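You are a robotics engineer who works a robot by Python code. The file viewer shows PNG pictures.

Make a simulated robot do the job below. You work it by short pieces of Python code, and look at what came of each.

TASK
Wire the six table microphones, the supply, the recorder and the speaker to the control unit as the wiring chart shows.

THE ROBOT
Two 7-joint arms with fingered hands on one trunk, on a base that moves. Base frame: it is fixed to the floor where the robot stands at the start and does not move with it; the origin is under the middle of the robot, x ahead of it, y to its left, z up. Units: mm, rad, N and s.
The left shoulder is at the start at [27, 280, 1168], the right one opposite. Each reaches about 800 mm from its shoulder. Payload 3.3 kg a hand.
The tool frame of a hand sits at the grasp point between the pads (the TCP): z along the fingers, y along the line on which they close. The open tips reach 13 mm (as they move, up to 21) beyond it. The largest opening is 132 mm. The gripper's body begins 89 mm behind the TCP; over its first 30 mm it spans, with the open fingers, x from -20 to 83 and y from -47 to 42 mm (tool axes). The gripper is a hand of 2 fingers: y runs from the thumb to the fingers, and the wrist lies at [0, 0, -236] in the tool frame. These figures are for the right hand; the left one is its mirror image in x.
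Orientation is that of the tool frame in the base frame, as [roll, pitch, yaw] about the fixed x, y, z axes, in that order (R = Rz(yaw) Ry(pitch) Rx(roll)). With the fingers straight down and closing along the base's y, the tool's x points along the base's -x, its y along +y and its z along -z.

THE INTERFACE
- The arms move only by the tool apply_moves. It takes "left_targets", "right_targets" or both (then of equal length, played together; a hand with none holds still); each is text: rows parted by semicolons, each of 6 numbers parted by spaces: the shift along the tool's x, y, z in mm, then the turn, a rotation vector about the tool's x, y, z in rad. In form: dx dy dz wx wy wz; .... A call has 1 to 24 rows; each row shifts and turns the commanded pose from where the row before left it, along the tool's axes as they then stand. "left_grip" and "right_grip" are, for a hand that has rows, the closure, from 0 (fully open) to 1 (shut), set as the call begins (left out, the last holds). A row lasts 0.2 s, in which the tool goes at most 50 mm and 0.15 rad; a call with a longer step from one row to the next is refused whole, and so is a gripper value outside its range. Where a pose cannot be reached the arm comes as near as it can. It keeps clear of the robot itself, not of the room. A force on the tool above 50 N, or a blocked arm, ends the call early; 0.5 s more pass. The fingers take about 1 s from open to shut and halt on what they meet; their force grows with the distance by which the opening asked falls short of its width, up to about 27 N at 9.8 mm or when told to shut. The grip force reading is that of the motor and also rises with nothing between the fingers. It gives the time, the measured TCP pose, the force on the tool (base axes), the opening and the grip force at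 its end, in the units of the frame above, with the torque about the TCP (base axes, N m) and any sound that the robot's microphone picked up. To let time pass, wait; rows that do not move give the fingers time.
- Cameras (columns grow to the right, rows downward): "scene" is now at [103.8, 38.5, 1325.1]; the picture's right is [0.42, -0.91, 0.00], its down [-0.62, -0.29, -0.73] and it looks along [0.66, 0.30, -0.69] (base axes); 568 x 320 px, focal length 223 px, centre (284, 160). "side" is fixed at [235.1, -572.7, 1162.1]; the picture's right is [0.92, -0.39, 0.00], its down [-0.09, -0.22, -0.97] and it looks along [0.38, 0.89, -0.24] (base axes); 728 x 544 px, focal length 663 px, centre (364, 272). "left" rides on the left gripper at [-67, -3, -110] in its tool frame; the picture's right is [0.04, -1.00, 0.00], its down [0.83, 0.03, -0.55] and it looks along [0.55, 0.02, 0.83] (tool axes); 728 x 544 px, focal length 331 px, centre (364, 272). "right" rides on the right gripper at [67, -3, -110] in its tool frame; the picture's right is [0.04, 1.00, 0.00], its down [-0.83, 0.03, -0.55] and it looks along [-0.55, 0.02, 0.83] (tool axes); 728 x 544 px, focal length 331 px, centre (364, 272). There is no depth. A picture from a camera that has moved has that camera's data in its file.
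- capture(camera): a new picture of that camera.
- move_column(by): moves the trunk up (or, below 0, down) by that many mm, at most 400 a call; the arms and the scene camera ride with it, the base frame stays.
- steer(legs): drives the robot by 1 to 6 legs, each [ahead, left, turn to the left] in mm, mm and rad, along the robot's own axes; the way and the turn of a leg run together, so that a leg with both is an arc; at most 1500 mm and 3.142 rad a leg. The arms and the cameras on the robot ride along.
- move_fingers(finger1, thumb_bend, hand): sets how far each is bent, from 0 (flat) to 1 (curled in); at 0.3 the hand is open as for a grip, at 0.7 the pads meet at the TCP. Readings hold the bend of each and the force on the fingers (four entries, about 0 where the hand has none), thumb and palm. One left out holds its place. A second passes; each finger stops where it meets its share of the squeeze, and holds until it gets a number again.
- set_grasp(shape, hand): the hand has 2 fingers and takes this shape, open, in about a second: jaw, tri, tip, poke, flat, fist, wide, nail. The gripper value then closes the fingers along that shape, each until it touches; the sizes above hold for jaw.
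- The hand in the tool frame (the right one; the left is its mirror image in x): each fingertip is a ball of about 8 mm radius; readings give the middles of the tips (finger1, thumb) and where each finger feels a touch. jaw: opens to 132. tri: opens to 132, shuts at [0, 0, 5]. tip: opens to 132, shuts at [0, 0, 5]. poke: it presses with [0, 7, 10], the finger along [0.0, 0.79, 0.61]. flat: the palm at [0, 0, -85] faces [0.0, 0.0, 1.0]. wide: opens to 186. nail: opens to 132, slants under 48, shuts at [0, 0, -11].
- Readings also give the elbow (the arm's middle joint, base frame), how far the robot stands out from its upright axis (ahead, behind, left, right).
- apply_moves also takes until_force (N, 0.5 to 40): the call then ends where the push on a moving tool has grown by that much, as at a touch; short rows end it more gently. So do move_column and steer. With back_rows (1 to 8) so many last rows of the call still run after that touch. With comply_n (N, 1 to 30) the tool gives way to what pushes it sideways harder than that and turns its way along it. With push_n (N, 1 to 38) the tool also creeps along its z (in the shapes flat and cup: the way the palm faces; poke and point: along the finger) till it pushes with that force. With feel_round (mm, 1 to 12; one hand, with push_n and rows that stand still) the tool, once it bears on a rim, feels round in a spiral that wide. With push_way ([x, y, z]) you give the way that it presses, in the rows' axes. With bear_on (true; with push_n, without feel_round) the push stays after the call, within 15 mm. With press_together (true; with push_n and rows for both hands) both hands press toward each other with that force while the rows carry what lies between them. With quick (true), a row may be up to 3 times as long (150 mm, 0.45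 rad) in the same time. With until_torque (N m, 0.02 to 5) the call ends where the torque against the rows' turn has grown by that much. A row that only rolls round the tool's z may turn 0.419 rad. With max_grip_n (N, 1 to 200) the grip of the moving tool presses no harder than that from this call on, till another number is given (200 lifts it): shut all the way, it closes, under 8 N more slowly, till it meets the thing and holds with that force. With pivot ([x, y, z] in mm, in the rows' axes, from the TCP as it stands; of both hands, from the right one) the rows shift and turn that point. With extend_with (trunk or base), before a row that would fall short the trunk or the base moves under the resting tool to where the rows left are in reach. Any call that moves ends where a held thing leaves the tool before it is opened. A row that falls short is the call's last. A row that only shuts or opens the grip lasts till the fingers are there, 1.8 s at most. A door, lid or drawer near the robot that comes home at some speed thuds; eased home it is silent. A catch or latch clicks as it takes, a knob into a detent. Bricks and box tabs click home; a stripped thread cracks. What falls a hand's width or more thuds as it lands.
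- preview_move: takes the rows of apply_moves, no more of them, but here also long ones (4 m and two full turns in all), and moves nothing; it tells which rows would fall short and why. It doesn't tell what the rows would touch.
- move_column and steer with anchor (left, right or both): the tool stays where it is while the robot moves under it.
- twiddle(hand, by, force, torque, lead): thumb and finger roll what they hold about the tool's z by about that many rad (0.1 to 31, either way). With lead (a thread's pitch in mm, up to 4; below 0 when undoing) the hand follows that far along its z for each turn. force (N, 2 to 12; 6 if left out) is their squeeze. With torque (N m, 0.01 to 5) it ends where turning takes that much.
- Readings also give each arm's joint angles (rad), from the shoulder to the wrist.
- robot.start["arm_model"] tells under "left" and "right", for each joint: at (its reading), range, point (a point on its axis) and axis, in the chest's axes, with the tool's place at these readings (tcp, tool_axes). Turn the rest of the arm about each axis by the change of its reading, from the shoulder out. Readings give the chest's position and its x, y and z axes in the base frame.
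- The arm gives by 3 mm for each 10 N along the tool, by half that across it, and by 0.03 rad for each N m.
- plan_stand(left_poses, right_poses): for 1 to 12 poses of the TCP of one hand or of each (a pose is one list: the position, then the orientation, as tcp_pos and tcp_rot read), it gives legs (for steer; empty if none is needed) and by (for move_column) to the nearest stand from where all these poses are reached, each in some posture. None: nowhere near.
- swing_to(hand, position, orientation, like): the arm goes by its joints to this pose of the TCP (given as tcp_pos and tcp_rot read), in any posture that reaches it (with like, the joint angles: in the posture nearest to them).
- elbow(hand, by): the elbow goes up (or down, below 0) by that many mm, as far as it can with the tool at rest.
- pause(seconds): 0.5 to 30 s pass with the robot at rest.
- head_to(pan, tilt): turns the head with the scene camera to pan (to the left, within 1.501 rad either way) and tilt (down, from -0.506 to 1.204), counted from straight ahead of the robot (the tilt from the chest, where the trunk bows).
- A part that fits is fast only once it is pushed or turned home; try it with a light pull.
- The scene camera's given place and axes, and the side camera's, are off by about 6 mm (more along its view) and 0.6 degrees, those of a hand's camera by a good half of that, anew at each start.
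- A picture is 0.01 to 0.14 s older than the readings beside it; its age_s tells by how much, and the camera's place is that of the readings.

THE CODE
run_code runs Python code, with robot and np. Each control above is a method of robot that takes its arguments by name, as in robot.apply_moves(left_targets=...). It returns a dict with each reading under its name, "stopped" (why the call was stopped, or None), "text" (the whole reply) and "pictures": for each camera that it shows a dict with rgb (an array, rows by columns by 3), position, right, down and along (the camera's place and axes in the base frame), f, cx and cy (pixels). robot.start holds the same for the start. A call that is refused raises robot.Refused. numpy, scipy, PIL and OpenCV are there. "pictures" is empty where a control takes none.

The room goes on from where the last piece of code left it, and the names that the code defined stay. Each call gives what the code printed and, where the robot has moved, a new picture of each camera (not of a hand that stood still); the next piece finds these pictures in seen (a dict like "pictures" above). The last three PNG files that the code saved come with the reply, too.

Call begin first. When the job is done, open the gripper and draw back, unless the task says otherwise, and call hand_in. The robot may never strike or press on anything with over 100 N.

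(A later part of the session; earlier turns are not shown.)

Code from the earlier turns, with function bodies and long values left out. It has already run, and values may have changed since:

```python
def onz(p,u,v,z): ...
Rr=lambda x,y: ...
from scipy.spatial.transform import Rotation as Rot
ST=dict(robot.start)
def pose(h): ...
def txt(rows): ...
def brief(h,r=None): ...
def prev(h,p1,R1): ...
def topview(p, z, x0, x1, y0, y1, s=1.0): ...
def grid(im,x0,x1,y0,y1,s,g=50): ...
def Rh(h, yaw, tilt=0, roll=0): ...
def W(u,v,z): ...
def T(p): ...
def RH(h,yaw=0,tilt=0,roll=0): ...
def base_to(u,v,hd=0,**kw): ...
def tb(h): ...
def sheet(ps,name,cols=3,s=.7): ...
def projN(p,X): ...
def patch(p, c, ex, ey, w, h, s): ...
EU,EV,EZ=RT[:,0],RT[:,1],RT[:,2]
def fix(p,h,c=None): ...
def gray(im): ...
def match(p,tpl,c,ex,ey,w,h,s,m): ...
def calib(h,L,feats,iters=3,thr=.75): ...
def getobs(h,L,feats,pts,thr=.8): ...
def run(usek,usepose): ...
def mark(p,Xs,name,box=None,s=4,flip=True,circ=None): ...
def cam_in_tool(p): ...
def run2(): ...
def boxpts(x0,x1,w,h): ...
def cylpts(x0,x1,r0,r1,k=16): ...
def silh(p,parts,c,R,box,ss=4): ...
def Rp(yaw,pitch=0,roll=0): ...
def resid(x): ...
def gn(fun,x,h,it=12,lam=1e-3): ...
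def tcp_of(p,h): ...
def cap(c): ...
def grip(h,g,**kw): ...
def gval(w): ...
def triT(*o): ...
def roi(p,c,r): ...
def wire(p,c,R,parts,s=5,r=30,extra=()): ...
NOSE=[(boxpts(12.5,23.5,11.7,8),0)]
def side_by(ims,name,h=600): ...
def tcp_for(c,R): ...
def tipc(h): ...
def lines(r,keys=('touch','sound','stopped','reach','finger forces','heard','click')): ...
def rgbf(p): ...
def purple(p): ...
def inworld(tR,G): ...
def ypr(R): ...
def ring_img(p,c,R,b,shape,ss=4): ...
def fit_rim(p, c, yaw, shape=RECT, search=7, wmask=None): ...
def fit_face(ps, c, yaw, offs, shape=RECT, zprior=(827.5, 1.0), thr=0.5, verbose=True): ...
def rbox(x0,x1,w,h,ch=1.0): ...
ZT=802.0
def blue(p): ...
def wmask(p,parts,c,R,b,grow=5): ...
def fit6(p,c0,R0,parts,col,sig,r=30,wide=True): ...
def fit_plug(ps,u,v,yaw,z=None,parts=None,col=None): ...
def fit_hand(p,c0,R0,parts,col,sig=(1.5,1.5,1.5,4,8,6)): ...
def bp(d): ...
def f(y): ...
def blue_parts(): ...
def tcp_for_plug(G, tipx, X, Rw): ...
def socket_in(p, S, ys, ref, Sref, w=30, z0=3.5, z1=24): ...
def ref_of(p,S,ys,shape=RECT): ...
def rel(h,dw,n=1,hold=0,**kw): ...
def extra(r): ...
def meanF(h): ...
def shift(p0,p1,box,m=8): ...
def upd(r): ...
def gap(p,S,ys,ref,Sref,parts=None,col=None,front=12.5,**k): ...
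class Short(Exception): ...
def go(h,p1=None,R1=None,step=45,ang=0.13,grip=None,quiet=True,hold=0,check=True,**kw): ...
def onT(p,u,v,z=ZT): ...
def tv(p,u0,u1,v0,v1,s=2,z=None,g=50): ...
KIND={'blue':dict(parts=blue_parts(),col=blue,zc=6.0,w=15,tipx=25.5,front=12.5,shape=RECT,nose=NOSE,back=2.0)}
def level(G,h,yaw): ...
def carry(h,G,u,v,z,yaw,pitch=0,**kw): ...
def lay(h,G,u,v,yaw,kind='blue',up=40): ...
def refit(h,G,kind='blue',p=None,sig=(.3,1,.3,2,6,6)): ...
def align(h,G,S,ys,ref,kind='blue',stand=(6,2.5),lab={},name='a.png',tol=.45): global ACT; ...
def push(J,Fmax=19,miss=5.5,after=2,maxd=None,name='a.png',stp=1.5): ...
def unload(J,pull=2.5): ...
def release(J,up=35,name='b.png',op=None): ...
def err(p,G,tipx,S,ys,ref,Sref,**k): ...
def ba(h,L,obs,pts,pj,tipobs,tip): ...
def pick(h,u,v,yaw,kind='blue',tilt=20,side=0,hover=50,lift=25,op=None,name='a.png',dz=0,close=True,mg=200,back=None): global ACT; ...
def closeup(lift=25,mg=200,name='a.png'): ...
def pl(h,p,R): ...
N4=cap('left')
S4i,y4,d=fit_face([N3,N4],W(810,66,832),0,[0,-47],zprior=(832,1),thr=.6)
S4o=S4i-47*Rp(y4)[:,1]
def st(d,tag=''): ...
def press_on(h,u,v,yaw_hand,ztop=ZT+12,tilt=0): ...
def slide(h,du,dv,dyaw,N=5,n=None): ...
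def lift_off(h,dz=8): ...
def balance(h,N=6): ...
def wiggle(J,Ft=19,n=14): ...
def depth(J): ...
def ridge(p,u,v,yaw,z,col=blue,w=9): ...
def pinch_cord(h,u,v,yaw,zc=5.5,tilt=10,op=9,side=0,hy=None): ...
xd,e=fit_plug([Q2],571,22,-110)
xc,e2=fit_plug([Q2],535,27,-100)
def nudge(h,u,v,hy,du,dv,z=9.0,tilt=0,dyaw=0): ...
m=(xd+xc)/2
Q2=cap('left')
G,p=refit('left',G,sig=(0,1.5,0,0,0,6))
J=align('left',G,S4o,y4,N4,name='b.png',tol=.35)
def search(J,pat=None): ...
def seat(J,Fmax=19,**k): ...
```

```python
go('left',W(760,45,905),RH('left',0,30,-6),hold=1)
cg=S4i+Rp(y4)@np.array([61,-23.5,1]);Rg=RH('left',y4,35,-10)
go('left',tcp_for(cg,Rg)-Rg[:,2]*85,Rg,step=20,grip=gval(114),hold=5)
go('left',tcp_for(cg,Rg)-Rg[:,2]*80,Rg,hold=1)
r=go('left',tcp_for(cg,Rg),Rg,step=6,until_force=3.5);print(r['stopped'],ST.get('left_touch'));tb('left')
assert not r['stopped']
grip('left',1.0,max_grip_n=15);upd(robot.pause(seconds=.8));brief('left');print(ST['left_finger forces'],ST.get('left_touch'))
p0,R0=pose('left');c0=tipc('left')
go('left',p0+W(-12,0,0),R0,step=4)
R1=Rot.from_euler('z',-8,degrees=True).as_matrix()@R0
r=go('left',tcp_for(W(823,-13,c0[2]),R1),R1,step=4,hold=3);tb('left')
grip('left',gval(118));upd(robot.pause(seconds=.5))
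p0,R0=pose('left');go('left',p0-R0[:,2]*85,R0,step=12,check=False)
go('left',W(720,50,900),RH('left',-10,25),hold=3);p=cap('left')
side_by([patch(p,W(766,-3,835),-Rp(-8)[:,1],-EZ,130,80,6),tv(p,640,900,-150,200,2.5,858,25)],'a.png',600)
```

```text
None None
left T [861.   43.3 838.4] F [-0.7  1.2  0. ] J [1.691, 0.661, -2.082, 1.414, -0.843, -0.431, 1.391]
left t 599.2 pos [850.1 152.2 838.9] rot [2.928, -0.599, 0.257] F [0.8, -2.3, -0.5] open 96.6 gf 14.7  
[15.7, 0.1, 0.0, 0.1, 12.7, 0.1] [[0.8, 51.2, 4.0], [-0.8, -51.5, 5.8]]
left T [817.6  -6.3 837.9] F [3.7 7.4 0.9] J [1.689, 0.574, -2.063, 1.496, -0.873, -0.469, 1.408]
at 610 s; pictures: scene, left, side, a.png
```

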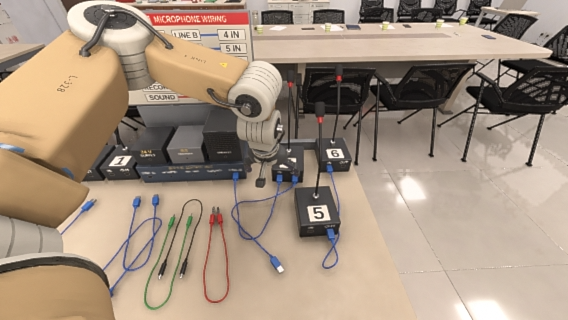

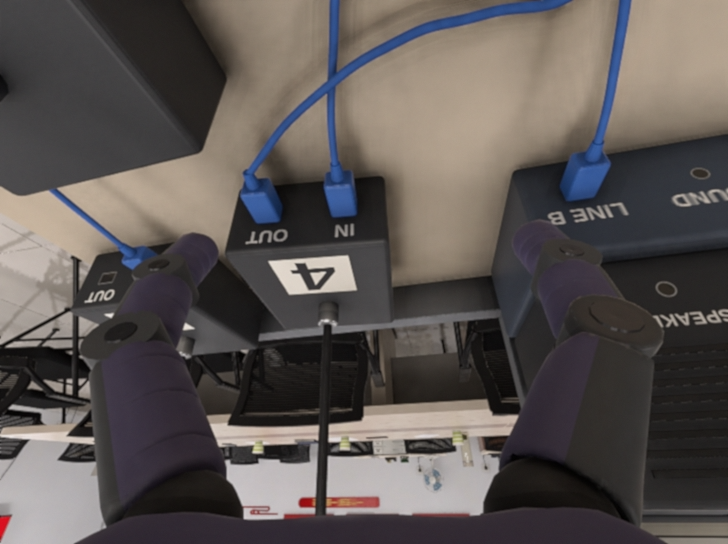

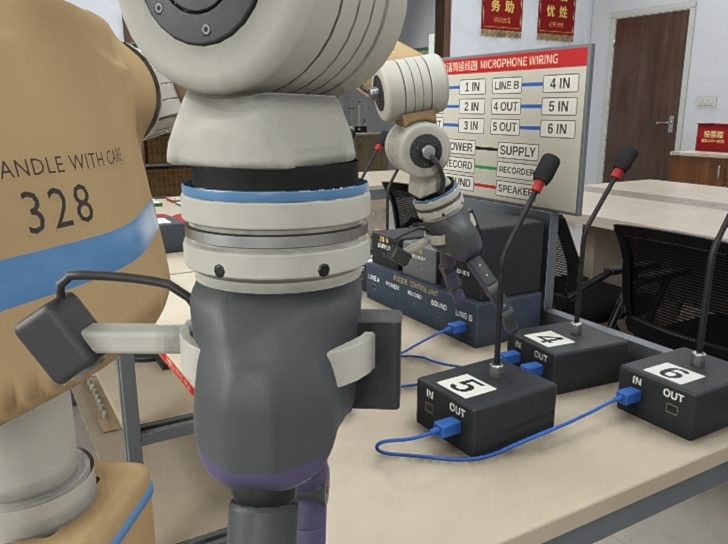

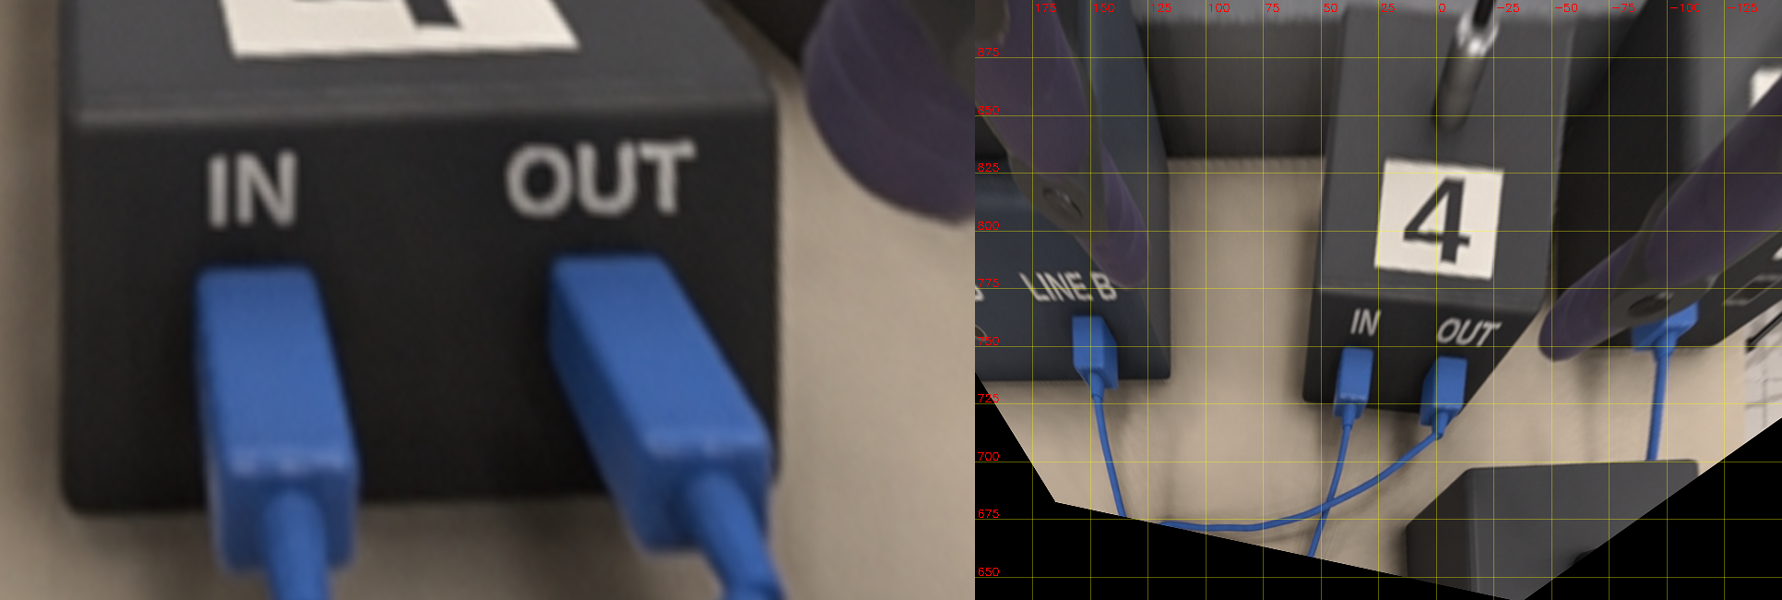

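```python
go('left',W(640,120,950),RH('left',-10,15));go('left',W(580,150,980),RH('left',-25,10),grip=gval(26),quiet=False)
base_to(115,65,-35);base_to(115,65,0);base_to(108,-30,0)
upd(robot.head_to(pan=0.0,tilt=0.78))
tb('left');tb('right')
go('right',W(480,-200,920),RH('right',0,20),grip=gval(122))
for c in [(W(530,-67,885),RH('right',0,35)),(W(622,-67,840),RH('right',0,35)),(W(622,-36,840),RH('right',0,35))]: print(prev('right',*c)[:150])
```

```text
left T [579.2 147.2 983.1] F [-0.1  0.2  0.7] J [2.808, 0.677, -2.543, 2.517, -0.911, 0.307, 1.716]
base [115.4  69.9] -34.8 None
base [117.1  60.5] -0.42 None
base [111.2 -30.1] 0.03 None
left T [401.7 282.7 982.9] F [ 0.8 -0.3  0.6] J [2.81, 0.677, -2.545, 2.517, -0.911, 0.307, 1.717]
right T [ 436.  -365.3  960.9] F [0.5 0.1 0.2] J [2.356, 0.871, -2.161, 2.161, -1.337, 0.387, 1.196]
every row is in reach
right fingertips at the last pose, as now bent (base frame): [[527.0, 70.0, 879.0], [544.0, -68.0, 879.0]]
every row is in reach
right fingertips at the last pose, as now bent (base frame): [[619.0, 82.0, 834.0], [636.0, -56.0, 834.0]]
every row is in reach
right fingertips at the last pose, as now bent (base frame): [[615.0, 112.0, 834.0], [632.0, -26.0, 834.0]]
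at 622 s; pictures: scene, right, left, side
```

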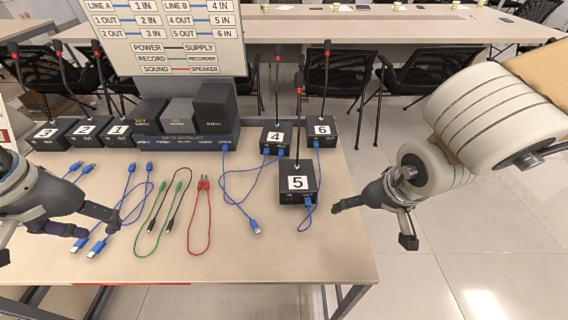

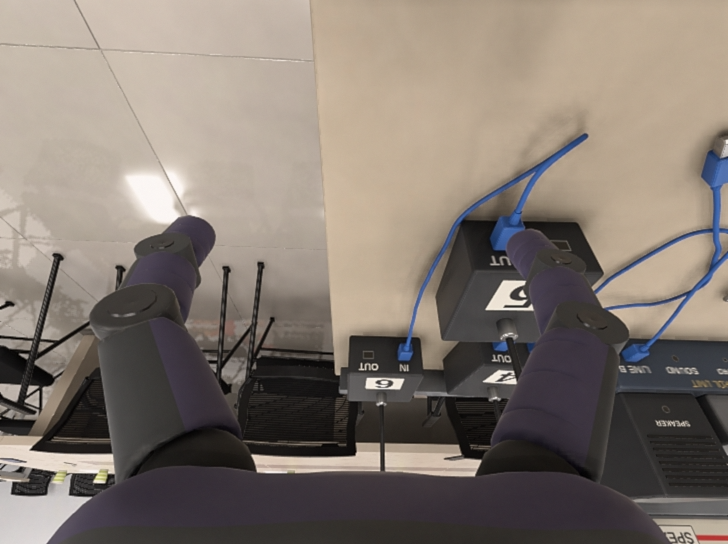

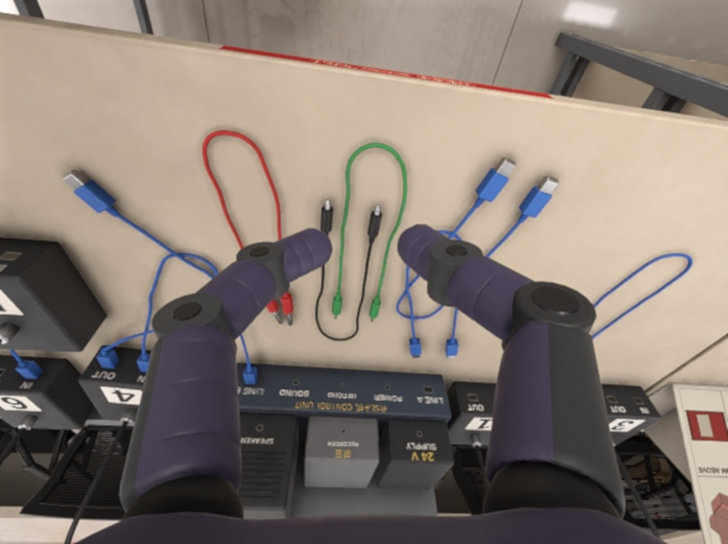

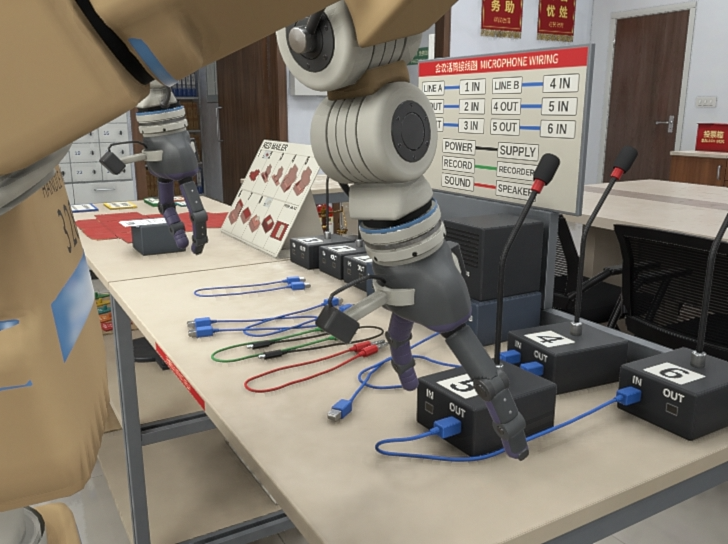

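```python
ACT='right'
go('right',W(530,-67,890),RH('right',0,35),hold=3);M5=cap('right')
S5,y5,d=fit_face([M5],W(573,-43,832),1.3,[0],zprior=(832,.5))
cen=S5+Rp(y5)@np.array([58,-23.5,4]);Rg=RH('right',y5,35)
go('right',tcp_for(cen,Rg)-Rg[:,2]*65,Rg,step=25,hold=1)
r=go('right',tcp_for(cen,Rg),Rg,step=6,until_force=3.5);print(r['stopped']);assert not r['stopped']
grip('right',1.0,max_grip_n=15);upd(robot.pause(seconds=.8));brief('right');print(ST['right_finger forces'],ST.get('right_touch'))
p0,R0=pose('right')
r=go('right',p0+W(-2,33,0),R0,step=4,hold=3);tb('right')
grip('right',gval(122));upd(robot.pause(seconds=.5))
p0,R0=pose('right');go('right',p0-R0[:,2]*70+W(-25,0,0),R0,step=20,hold=3,check=False)
M6=cap('right')
S5,y5,d=fit_face([M6],W(571,-13,832),1.3,[0],zprior=(832,.5))
side_by([tv(M6,520,720,-130,60,4,858,25)],'a.png',700)
```

```text
face [571.9 -42.8 832.    1.3] n [0.98] chi 0.0 last d [-0. -0. -0.]
None
right t 631.9 pos [631.5  14.1 839.8] rot [3.136, 0.612, -2.994] F [-0.9, 2.1, 0.5] open 98.1 gf 14.9  
[14.9, 0.1, 0.0, 0.0, 12.8, 0.1] [[0.3, 53.6, 4.5], [-0.9, -48.9, 5.0]]
right T [626.8 -36.2 839.9] F [-0.5 -6.8  1.1] J [1.677, -0.218, -2.016, 1.248, -1.084, -0.403, 1.463]
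face [572.3 -15.6 832.    1.3] n [0.96] chi 0.0 last d [-0.  0. -0.]
at 639 s; pictures: scene, right, side, a.png
```

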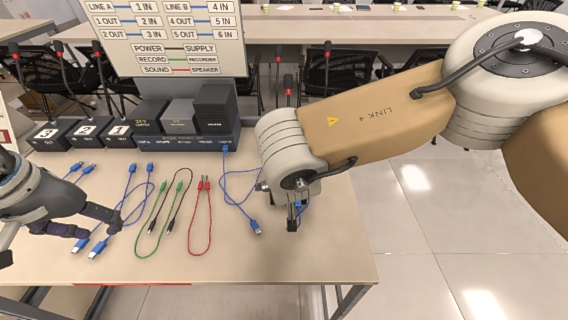

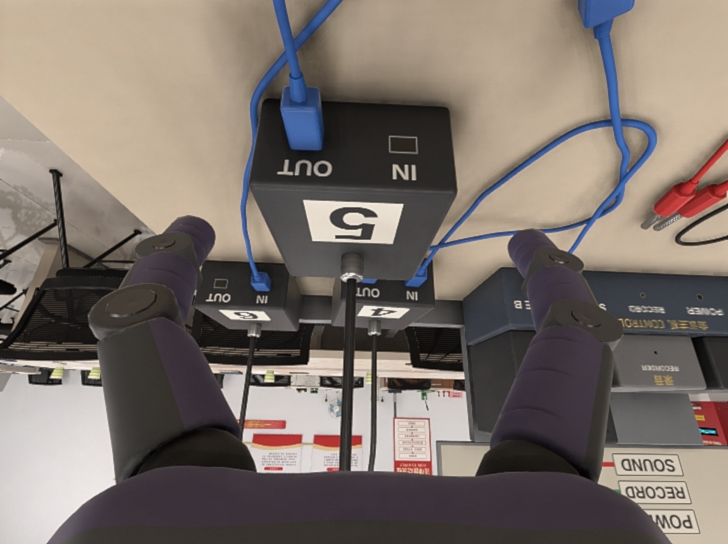

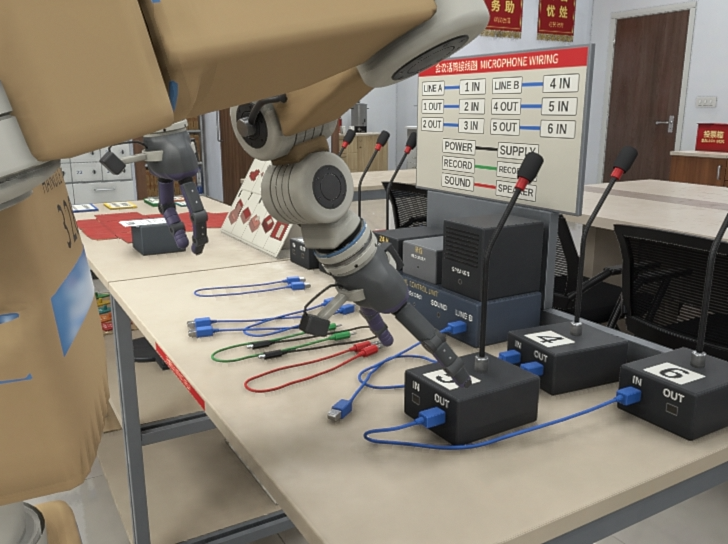

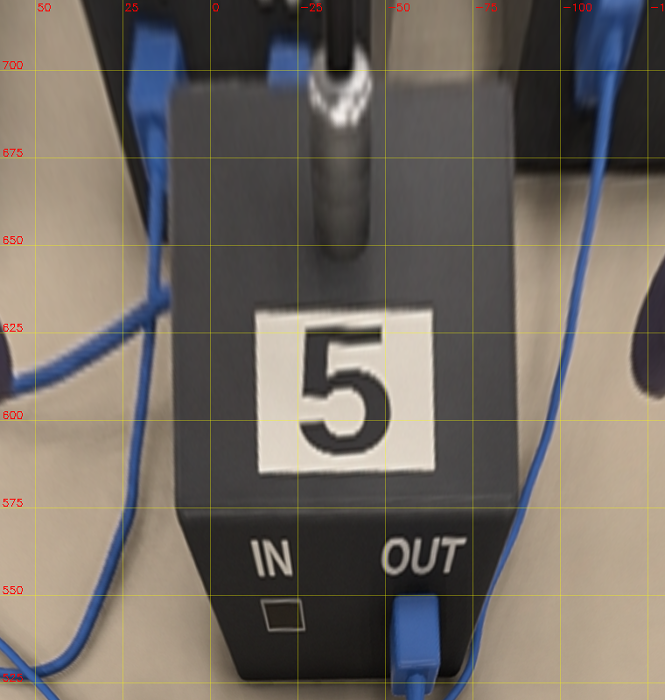

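```python
go('right',W(540,-200,950),RH('right',30,25),grip=.97,quiet=False)
go('right',W(600,-190,950),RH('right',85,35),quiet=False)
go('left',W(480,120,930),RH('left',-20,15),hold=3,grip=gval(70));Lr=cap('left')
go('left',W(500,10,880),RH('left',0,22),hold=3);Lr2=cap('left')
S5l,y5l,d=fit_face([Lr,Lr2],S5,1.3,[0],zprior=(832,1),thr=.7)
g=T(onz(M6,605,5,808));print(g)
x,e=fit_plug([Lr],508,50,-146);print(x,e)
go('left',W(500,50,890),RH('left',-75,15),grip=gval(26))
G=pick('left',x[0],x[1],x[2],lift=30)
```

```text
right T [ 537.9 -201.7  951.7] F [ 0.7 -0.1  0.6] J [2.046, 0.621, -1.887, 2.107, -1.082, -0.079, 0.955]
right T [ 601.9 -188.7  952.2] F [1.5 0.1 0.2] J [1.946, 0.585, -2.049, 1.417, -0.738, 0.646, -0.4]
face [572.2 -15.  832.    1.3] n [0.96] chi 0.0 last d [ 0. -0.  0.]
[519.11496116  53.57310048 808.        ]
[ 510.82   47.92 -145.5   808.  ] 0.072
fit1 [ 509.44   47.39 -146.8   808.  ] 0.031
fit2 [ 510.11   49.44 -146.5   808.  ] 0.034
down: tip z 809.7 True [[-4.7, 20.0, 14.1], [-5.0, -23.8, 14.2]]
fit3 [ 509.14   48.42 -146.7   808.04] 0.024 tips-plug [-2.6 -0.   2.5]
held [ 1.6 -0.5  8.2] (array([0. , 0.3, 0. , 0. , 0. , 0.7]), 0.033) ypr [-1.46e+02 -1.00e-01  1.00e-01] open 14.0 gf 12.6
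at 663 s; pictures: scene, right, left, side, a.png
```

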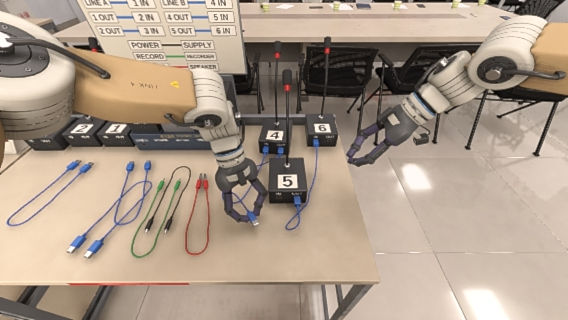

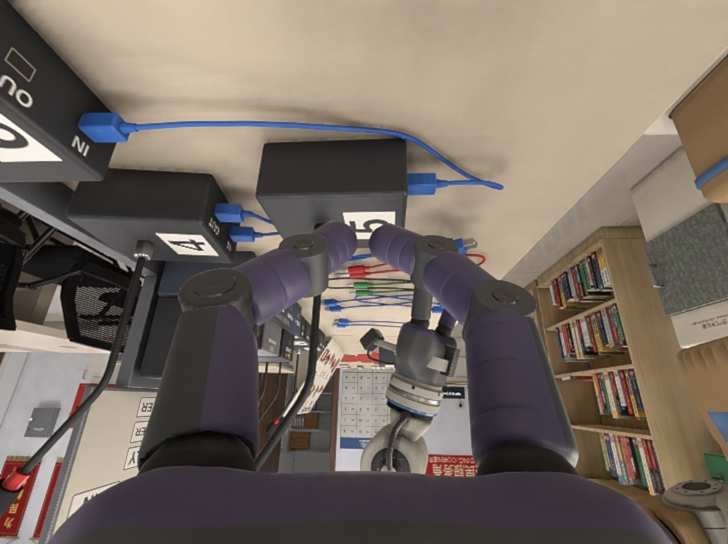

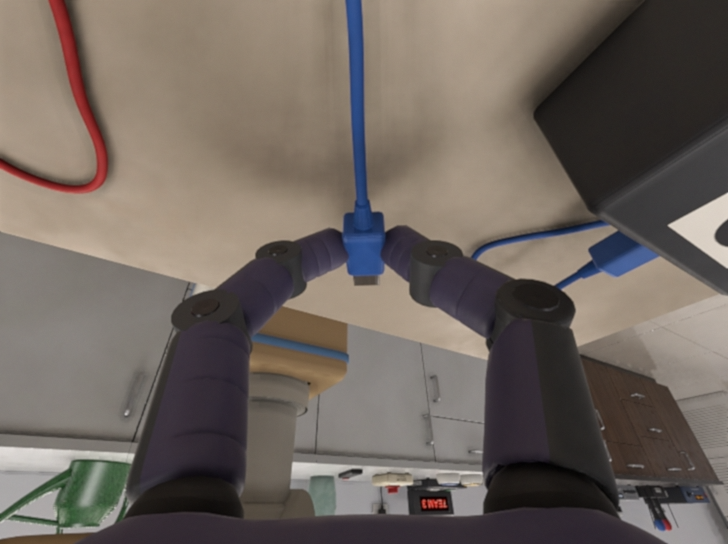

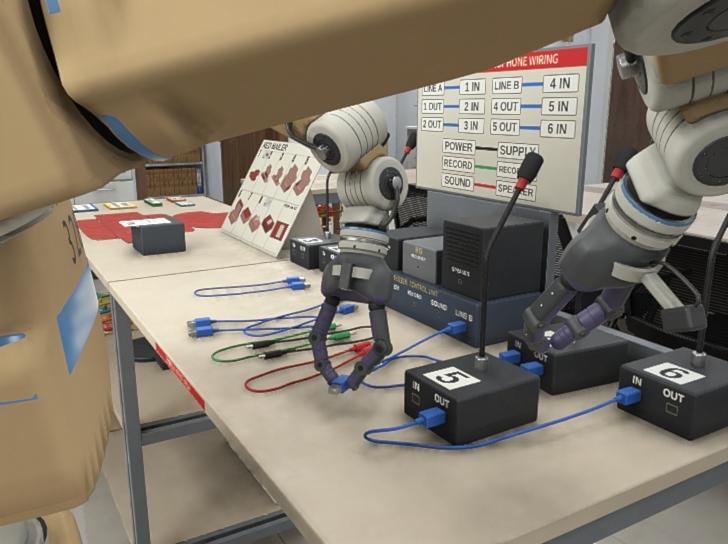

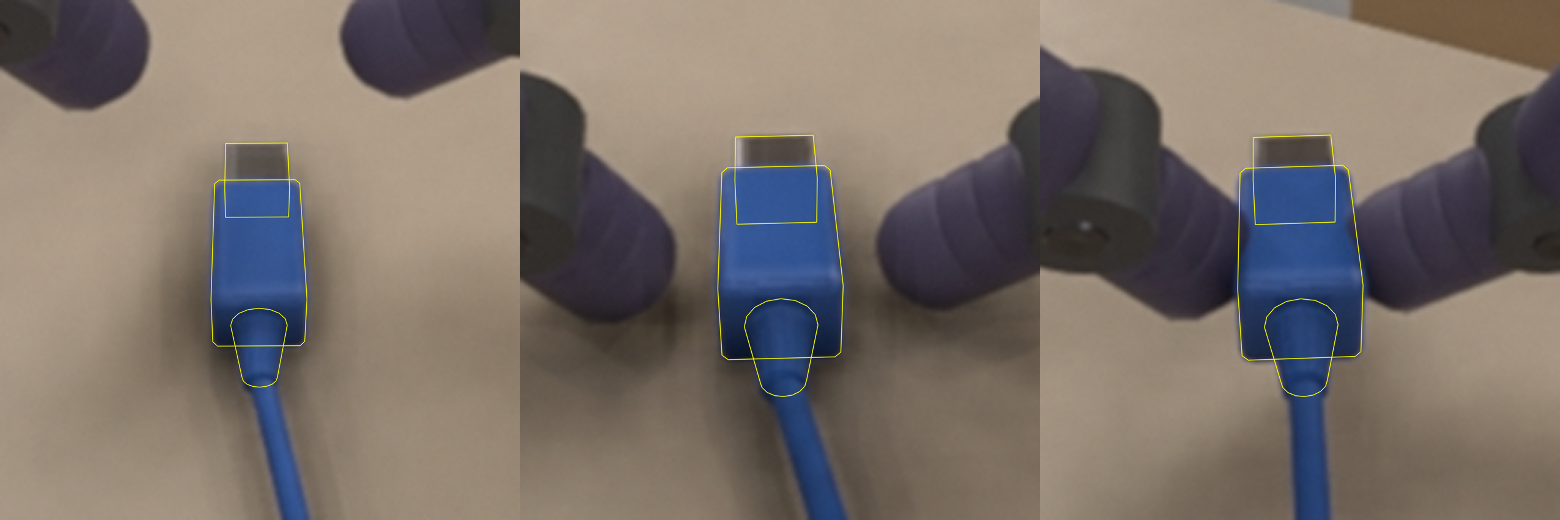

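```python
carry('left',G,503,35,844,-100,step=12,ang=.1)
carry('left',G,505,15,844,-50,step=12,ang=.1)
carry('left',G,520,-8,842,-10,step=12,ang=.1)
carry('left',G,527,-14,836,1.3,step=12,ang=.1,hold=2)
G,p=refit('left',G,sig=(0,1.5,0,0,0,6));print(G[2:]);tb('left')
side_by([wire(p,*inworld(p['tcp'],G),blue_parts()+NOSE,r=45)],'a.png')
RR=RH('right',85,35)
go('right',tcp_for(W(630,-68,888),RR),RR,step=25,hold=2)
r=rel('right',[0,0,-28],n=10,until_force=3);print(T(tipc('right')).round(1),r['stopped'])
def bear(h,N=22):
    pw=(pose(h)[1].T@np.array([0,0,-1.])).round(4).tolist()
    r=upd(robot.apply_moves(**{h+'_targets':txt([np.zeros(6)]*8)},push_n=N,push_way=pw,bear_on=True))
    upd(robot.pause(seconds=1));print(T(meanF(h)).round(1),T(tipc(h)).round(1),ST[h+'_finger forces'])
bear('right')
```

```text
(array([ 0. , -0. ,  0. ,  0. ,  0. , -0.5]), 0.038)
left T [523.3 -13.  844.5] F [-0.2 -0.6  0. ] J [1.824, -0.187, -1.923, 1.567, -1.251, -0.133, 1.773]
[630.1 -65.8 868.6] stopped in row 10 (right hand): the force on the tool changed by as much as was asked; the commanded pose now lies on the row's line, as far along as the tool got
[ 4.1 -1.1 23.1] [633.8 -64.8 866.8] [0.0, 0.1, 0.0, 0.1, 25.2, 0.1]
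at 679 s; pictures: scene, right, left, side, a.png
```

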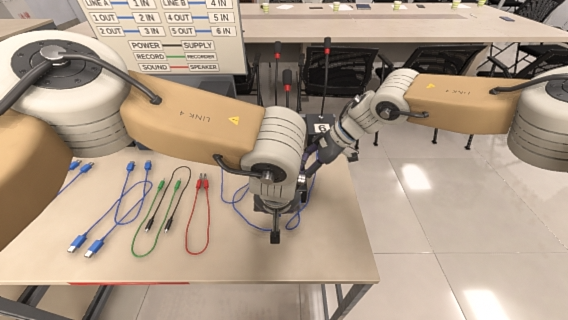

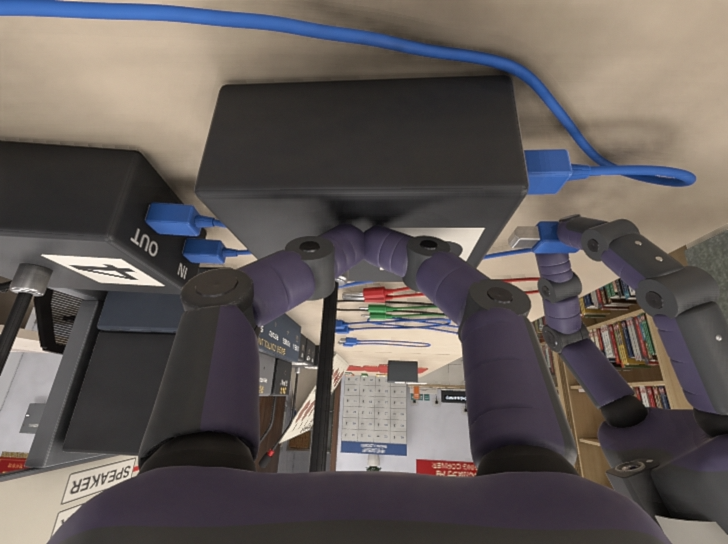

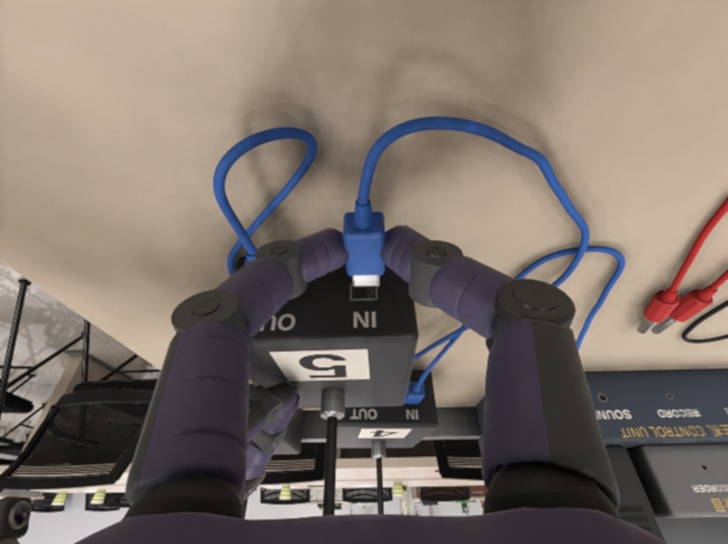

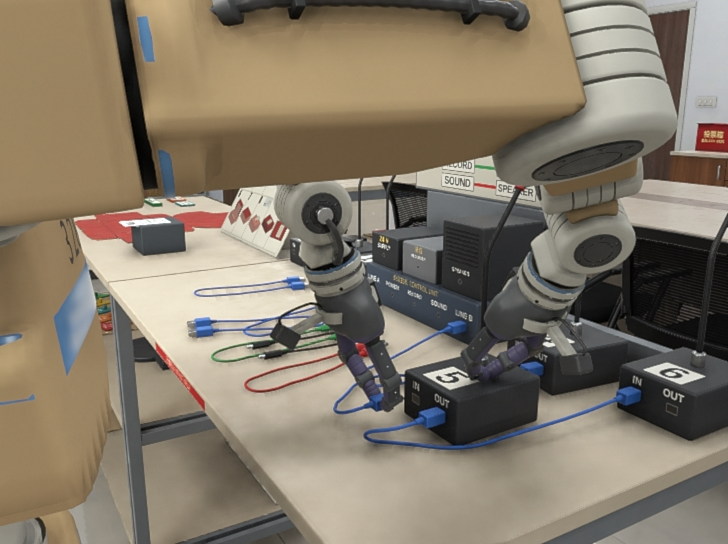

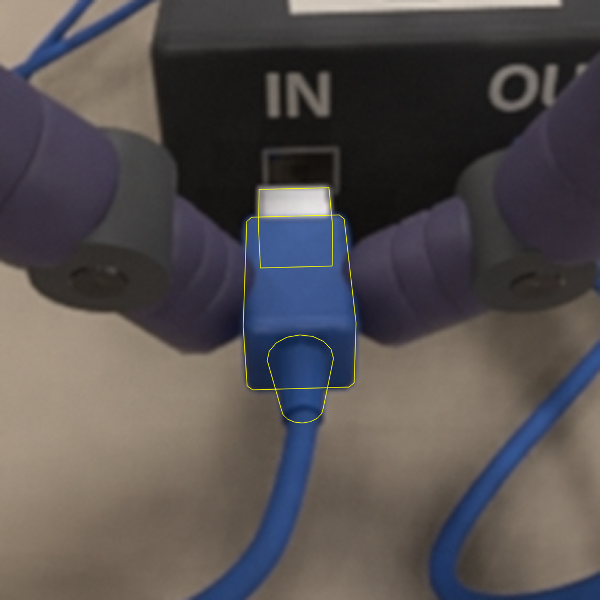

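```python
t=prev('left',*tcp_for_plug(G,25.5,S5l+22*Rp(1.3)[:,0],Rp(1.3)));print(t)
if t.startswith('every'):
    J=align('left',G,S5l,1.3,Lr2,name='c.png',tol=.35)
    print(seat(J))
```

```text
every row is in reach
left fingertips at the last pose, as now bent (base frame): [[566.0, 42.0, 834.0], [562.0, 69.0, 835.0]]
align [-4.2 -1.7  0.7] 0.97
align [-5.5  0.2  0.4] 0.98
align [-6.7 -0.5 -0.8] 0.98
align [-5.9 -0.2  0.9] 0.98
align [-5.9 -0.2  0.9] 0.98
align [-3.   0.2 -0.7] 0.97
align [-3.2  0.5  0.3] 0.97
align [-3.2 -0.7  0.8] 0.97
-1.4:[0, 0, 0] 0.8:[0, 0, 0] 2.2:[0, 0, 0] 3.9:[0, 0, -1] 4.7:[-2, 2, 0] 5.3:[-4, 1, 0] 6.3:[-6, 1, -1] 6.5:[-9, 1, 0] 6.8:[-13, 1, 2] 6.3:[-15, 2, 2] 6.4:[-16, 2, 1] 6.7:[-18, 1, 2] 5.8:[-18, 2, 1] 7.9:[-21, 2, 3]
end: force snap False
wiggle [[-21, 2, 4], [-19, 3, 1], [-16, 0, 0], [-19, 2, 2], [-21, 2, 2], [-19, 0, 0], [-18, 0, 2], [-18, 0, 0], [-19, 0, 3], [-18, 0, 1], [-18, 0, 0], [-19, 0, 0], [-19, 0, 2], [-17, -1, 0]]
(False, 'force')
at 709 s; pictures: scene, left, side, c.png, a.png
```

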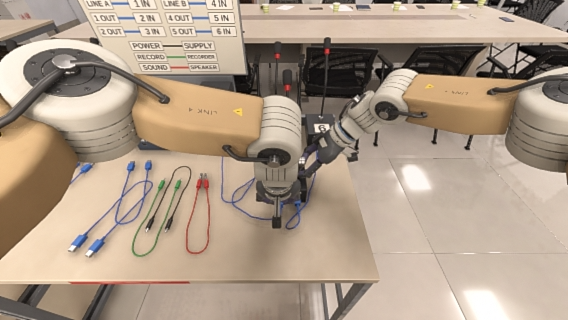

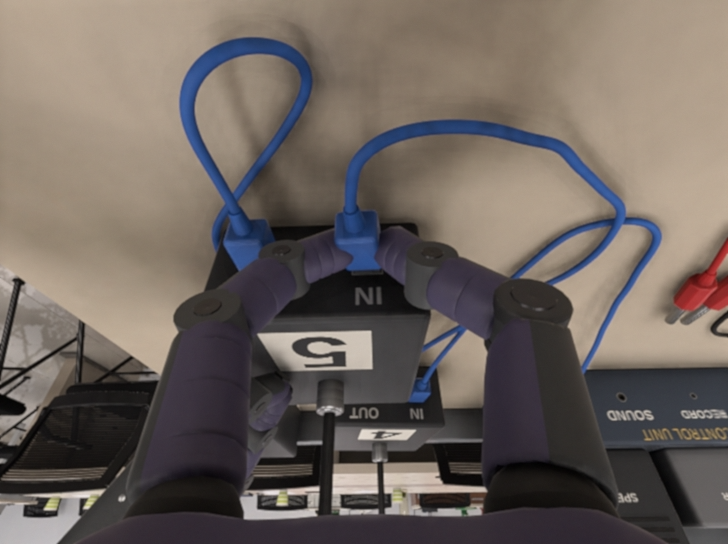

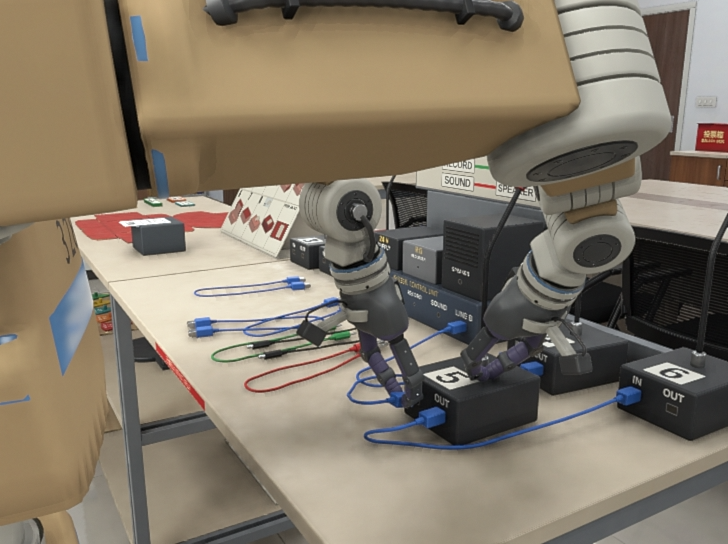

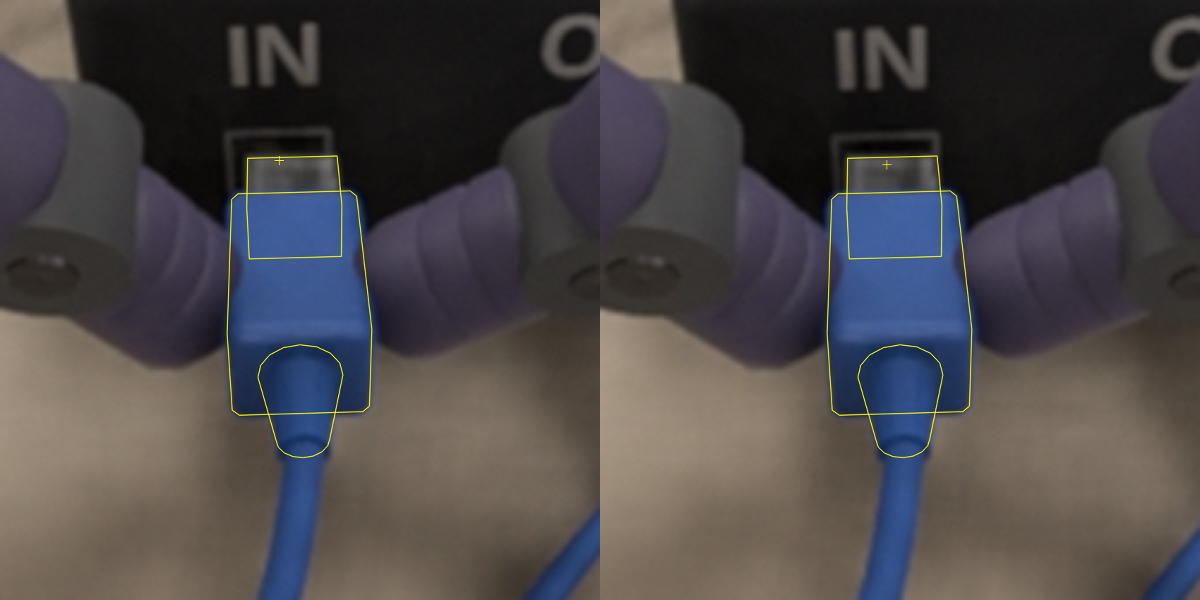

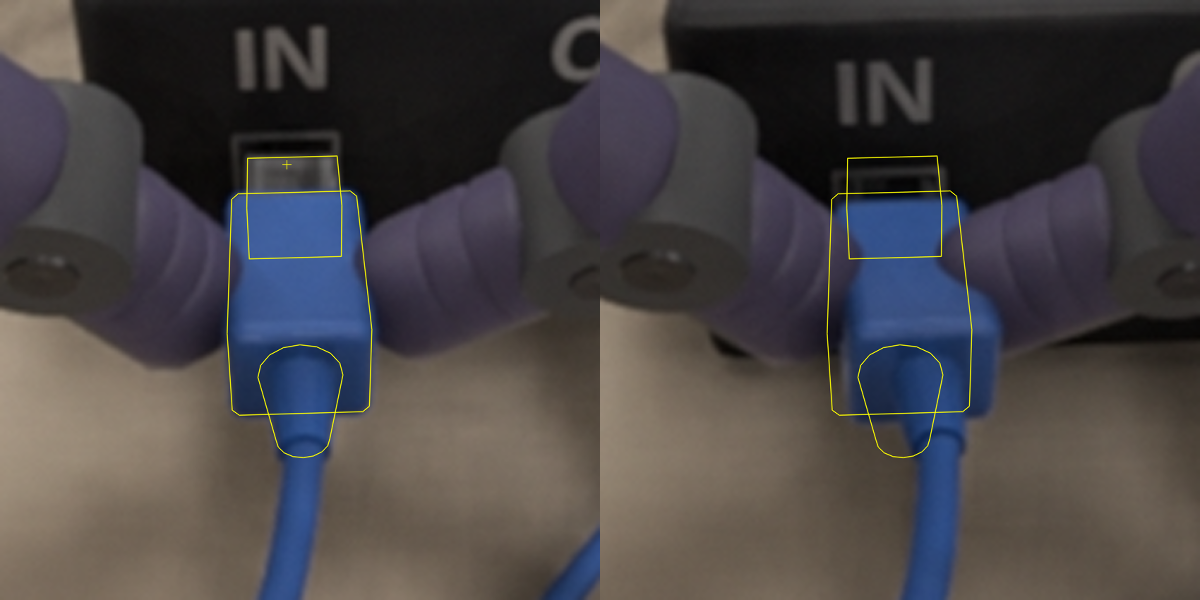

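```python
def inhand(J,p=None):
    K=KIND[J['kind']];p=p or cap(J['h'])
    G2=fit_hand(p,*inworld(p['tcp'],J['G']),K['parts'],K['col'],(2.5,2.5,0,0,0,10))
    c,R=inworld(p['tcp'],G2);X,sc=socket_in(p,J['S'],J['ys'],J['ref'],J['Sref'],**{**J['lab'],'z0':8})
    off=Rp(J['ys']).T@(c-X) if X is not None else np.full(3,np.nan)
    return round(ypr(R)[0]-J['ys'],1),off.round(1),G2,p
h='left';Rs=Rp(1.3)
print(inhand(J)[:2])
st([-2.5,0,0]);st([-2.5,0,0]);print(inhand(J)[:2])
for k in range(5):
    yw,off,G2,p=inhand(J);print(yw,off)
    if abs(yw)<1.2 and abs(off[1])<.5: break
    st([0,float(np.clip(-off[1]*.8,-1.5,1.5)),0])
side_by([wire(p,*inworld(p['tcp'],G2),blue_parts()+NOSE,r=30)],'a.png')
```

```text
(np.float64(4.6), array([-18.4,  -2.8,   2.8]))
 [-2.5, 0, 0] [-12.4   0.7   0.4] [-0.05  0.06  0.1 ] 
 [-2.5, 0, 0] [-6.8  0.4 -0.4] [-0.07  0.09  0.09] 
(np.float64(4.2), array([-19.4,  -2.1,   2.5]))
4.2 [-19.3  -2.1   2.5]
 [0, 1.5, 0] [-6.7  0.4 -0.3] [-0.08  0.06  0.02] 
4.5 [-19.4  -2.1   2.5]
 [0, 1.5, 0] [-3.6 -2.6 -2.3] [-0.09  0.04 -0.04] 
2.9 [-18.1  -1.2   1.7]
 [0, 0.96, 0] [-6.7 -4.9 -1. ] [-0.1   0.06 -0.15] 
2.0 [-18.8  -0.7   1.9]
 [0, 0.5599999999999999, 0] [-4.2 -6.  -2.4] [-0.14  0.07 -0.15] 
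0.8 [-19.5  -0.6   2.5]
 [0, 0.48, 0] [-3.6 -6.  -2.8] [-0.16  0.07 -0.14]
at 716 s; pictures: scene, side, a.png
```

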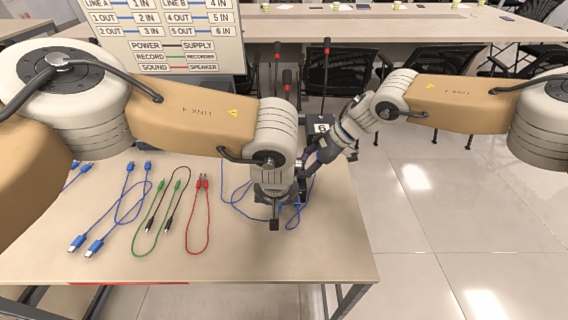

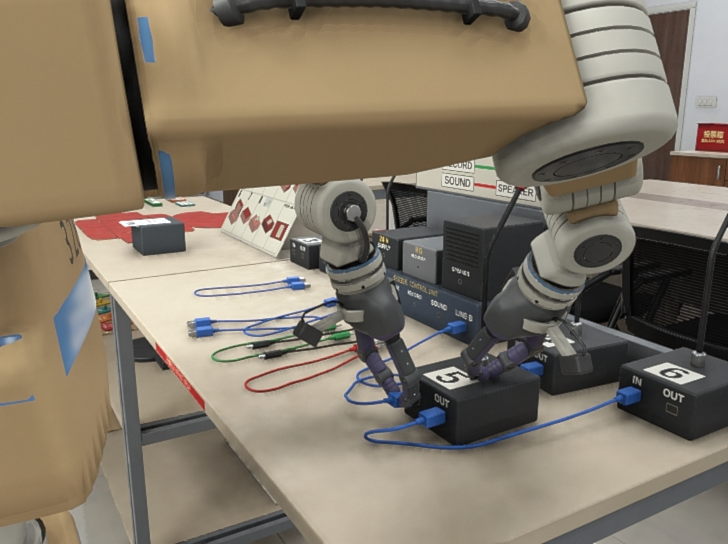

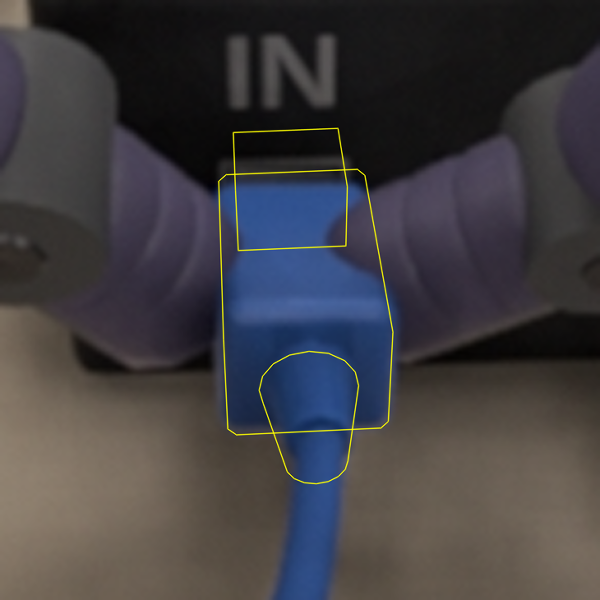

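```python
st([0,-1.5,-1.2]);st([.5,-.5,-1]);print(inhand(J)[:2])
grip(h,gval(21));upd(robot.pause(seconds=.5));brief(h)
def regrip_measure(J):
    h=J['h'];K=KIND[J['kind']];p=cap(h);R=Rp(J['ys'])
    X,sc=socket_in(p,J['S'],J['ys'],J['ref'],J['Sref'],**{**J['lab'],'z0':8})
    c,R2,x,e=fit6(p,X-R[:,0]*(K['front']+4),R,K['parts'],K['col'],[10,3,0,0,4,8],wide=False)
    t,Rt=p['tcp'];off=R.T@(t+Rt[:,2]*5-c)
    print('plug out by',round(4-x[0],1),x,e,'tips-plug',off.round(1),sc)
    return p,c,R2,off
p,c,R2,off=regrip_measure(J)
side_by([wire(p,c,R2,blue_parts()+NOSE,r=35)],'a.png')
```

```text
[0, -1.5, -1.2] [-4.7 -4.  -1. ] [-0.1   0.02 -0.09] 
 [0.5, -0.5, -1] [-6.9 -2.6  0.6] [-0.07  0.06 -0.09] 
(np.float64(2.0), array([-20.2,  -0.7,   2.4]))
left t 718.8 pos [548.4  58.6 840.3] rot [-3.139, -0.35, 0.148] F [0.2, 1.3, -0.7] open 18.9 gf 0.1  
plug out by 7.8 [-3.8  3.1  0.   0.  -1.1 -4.2] 0.042 tips-plug [2.6 0.5 3.7] 0.97
at 719 s; pictures: scene, left, side, a.png
```

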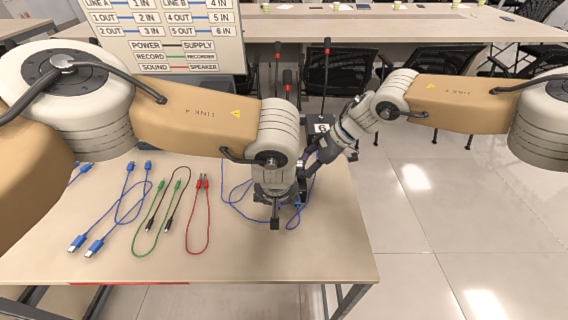

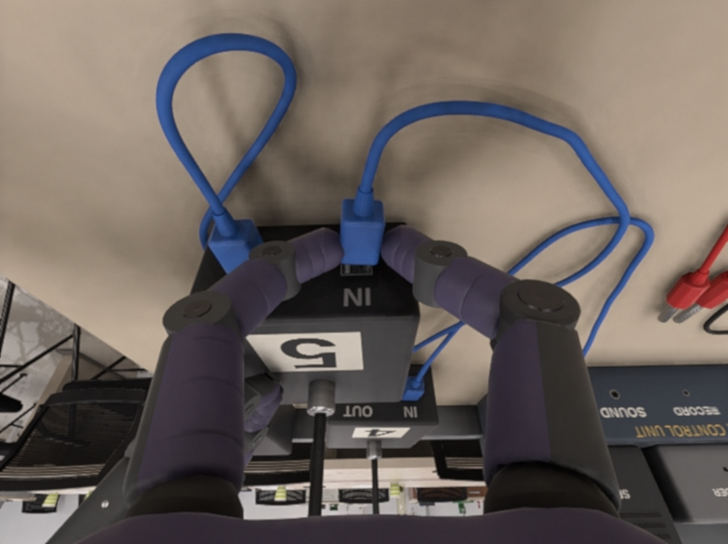

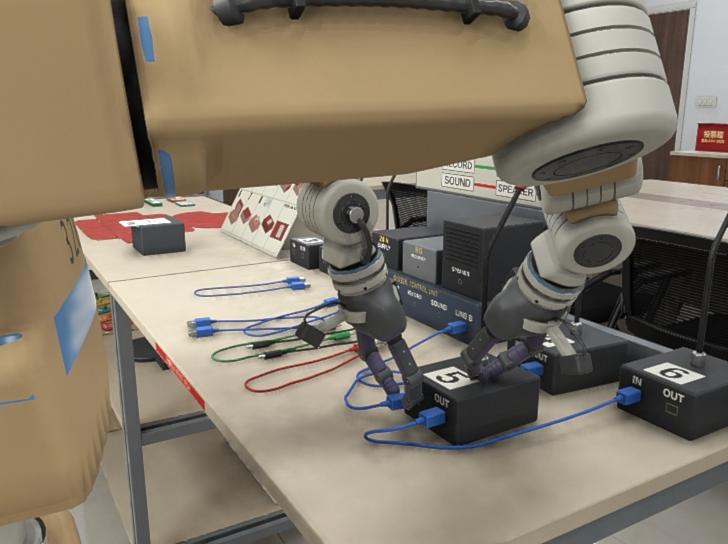

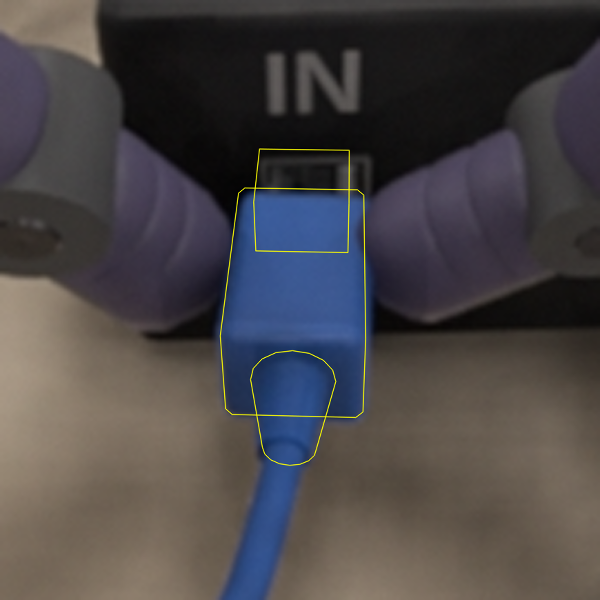

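```python
rel(h,Rs@np.array([-5,-3.0,-2.6]),3,3)
p,c,R2,off=regrip_measure(J)
X,_=socket_in(p,J['S'],J['ys'],J['ref'],J['Sref'],z0=8);t,Rt=p['tcp'];o2=Rs.T@(t+Rt[:,2]*5-X);print('tips-socket',o2.round(1))
if abs(o2[1])>.6 or abs(o2[2]-.8)>.8:
    rel(h,Rs@np.array([0,-o2[1]*.8,(.8-o2[2])*.8]),1,3);p,c,R2,off=regrip_measure(J)
t,Rt=p['tcp'];Gn=(Rt.T@(c-t)*[1,0,1],Rt.T@Rs)
grip(h,1.0,max_grip_n=200);upd(robot.pause(seconds=.6));brief(h)
J['G']=Gn;yw,off,G2,p=inhand(J);print(yw,off,Gn[0].round(1),G2[0].round(1))
J['ims']=[wire(p,*inworld(p['tcp'],G2),blue_parts()+NOSE,r=35)];side_by(J['ims'],'c.png')
```

```text
plug out by 3.4 [ 0.6 -1.   0.   0.  37.4  2.2] 0.251 tips-plug [-6.5  1.4  0.6] 0.97
tips-socket [-22.4   0.4   0.6]
left t 722.2 pos [545.1  56.1 836.7] rot [-3.139, -0.35, 0.148] F [0.9, -0.1, 0.1] open 0.1 gf 26.8  
10.8 [-25.   -9.3  -0.1] [5.9 0.  7.8] [-2.7  9.9  4.6]
at 722 s; pictures: scene, left, side, c.png
```

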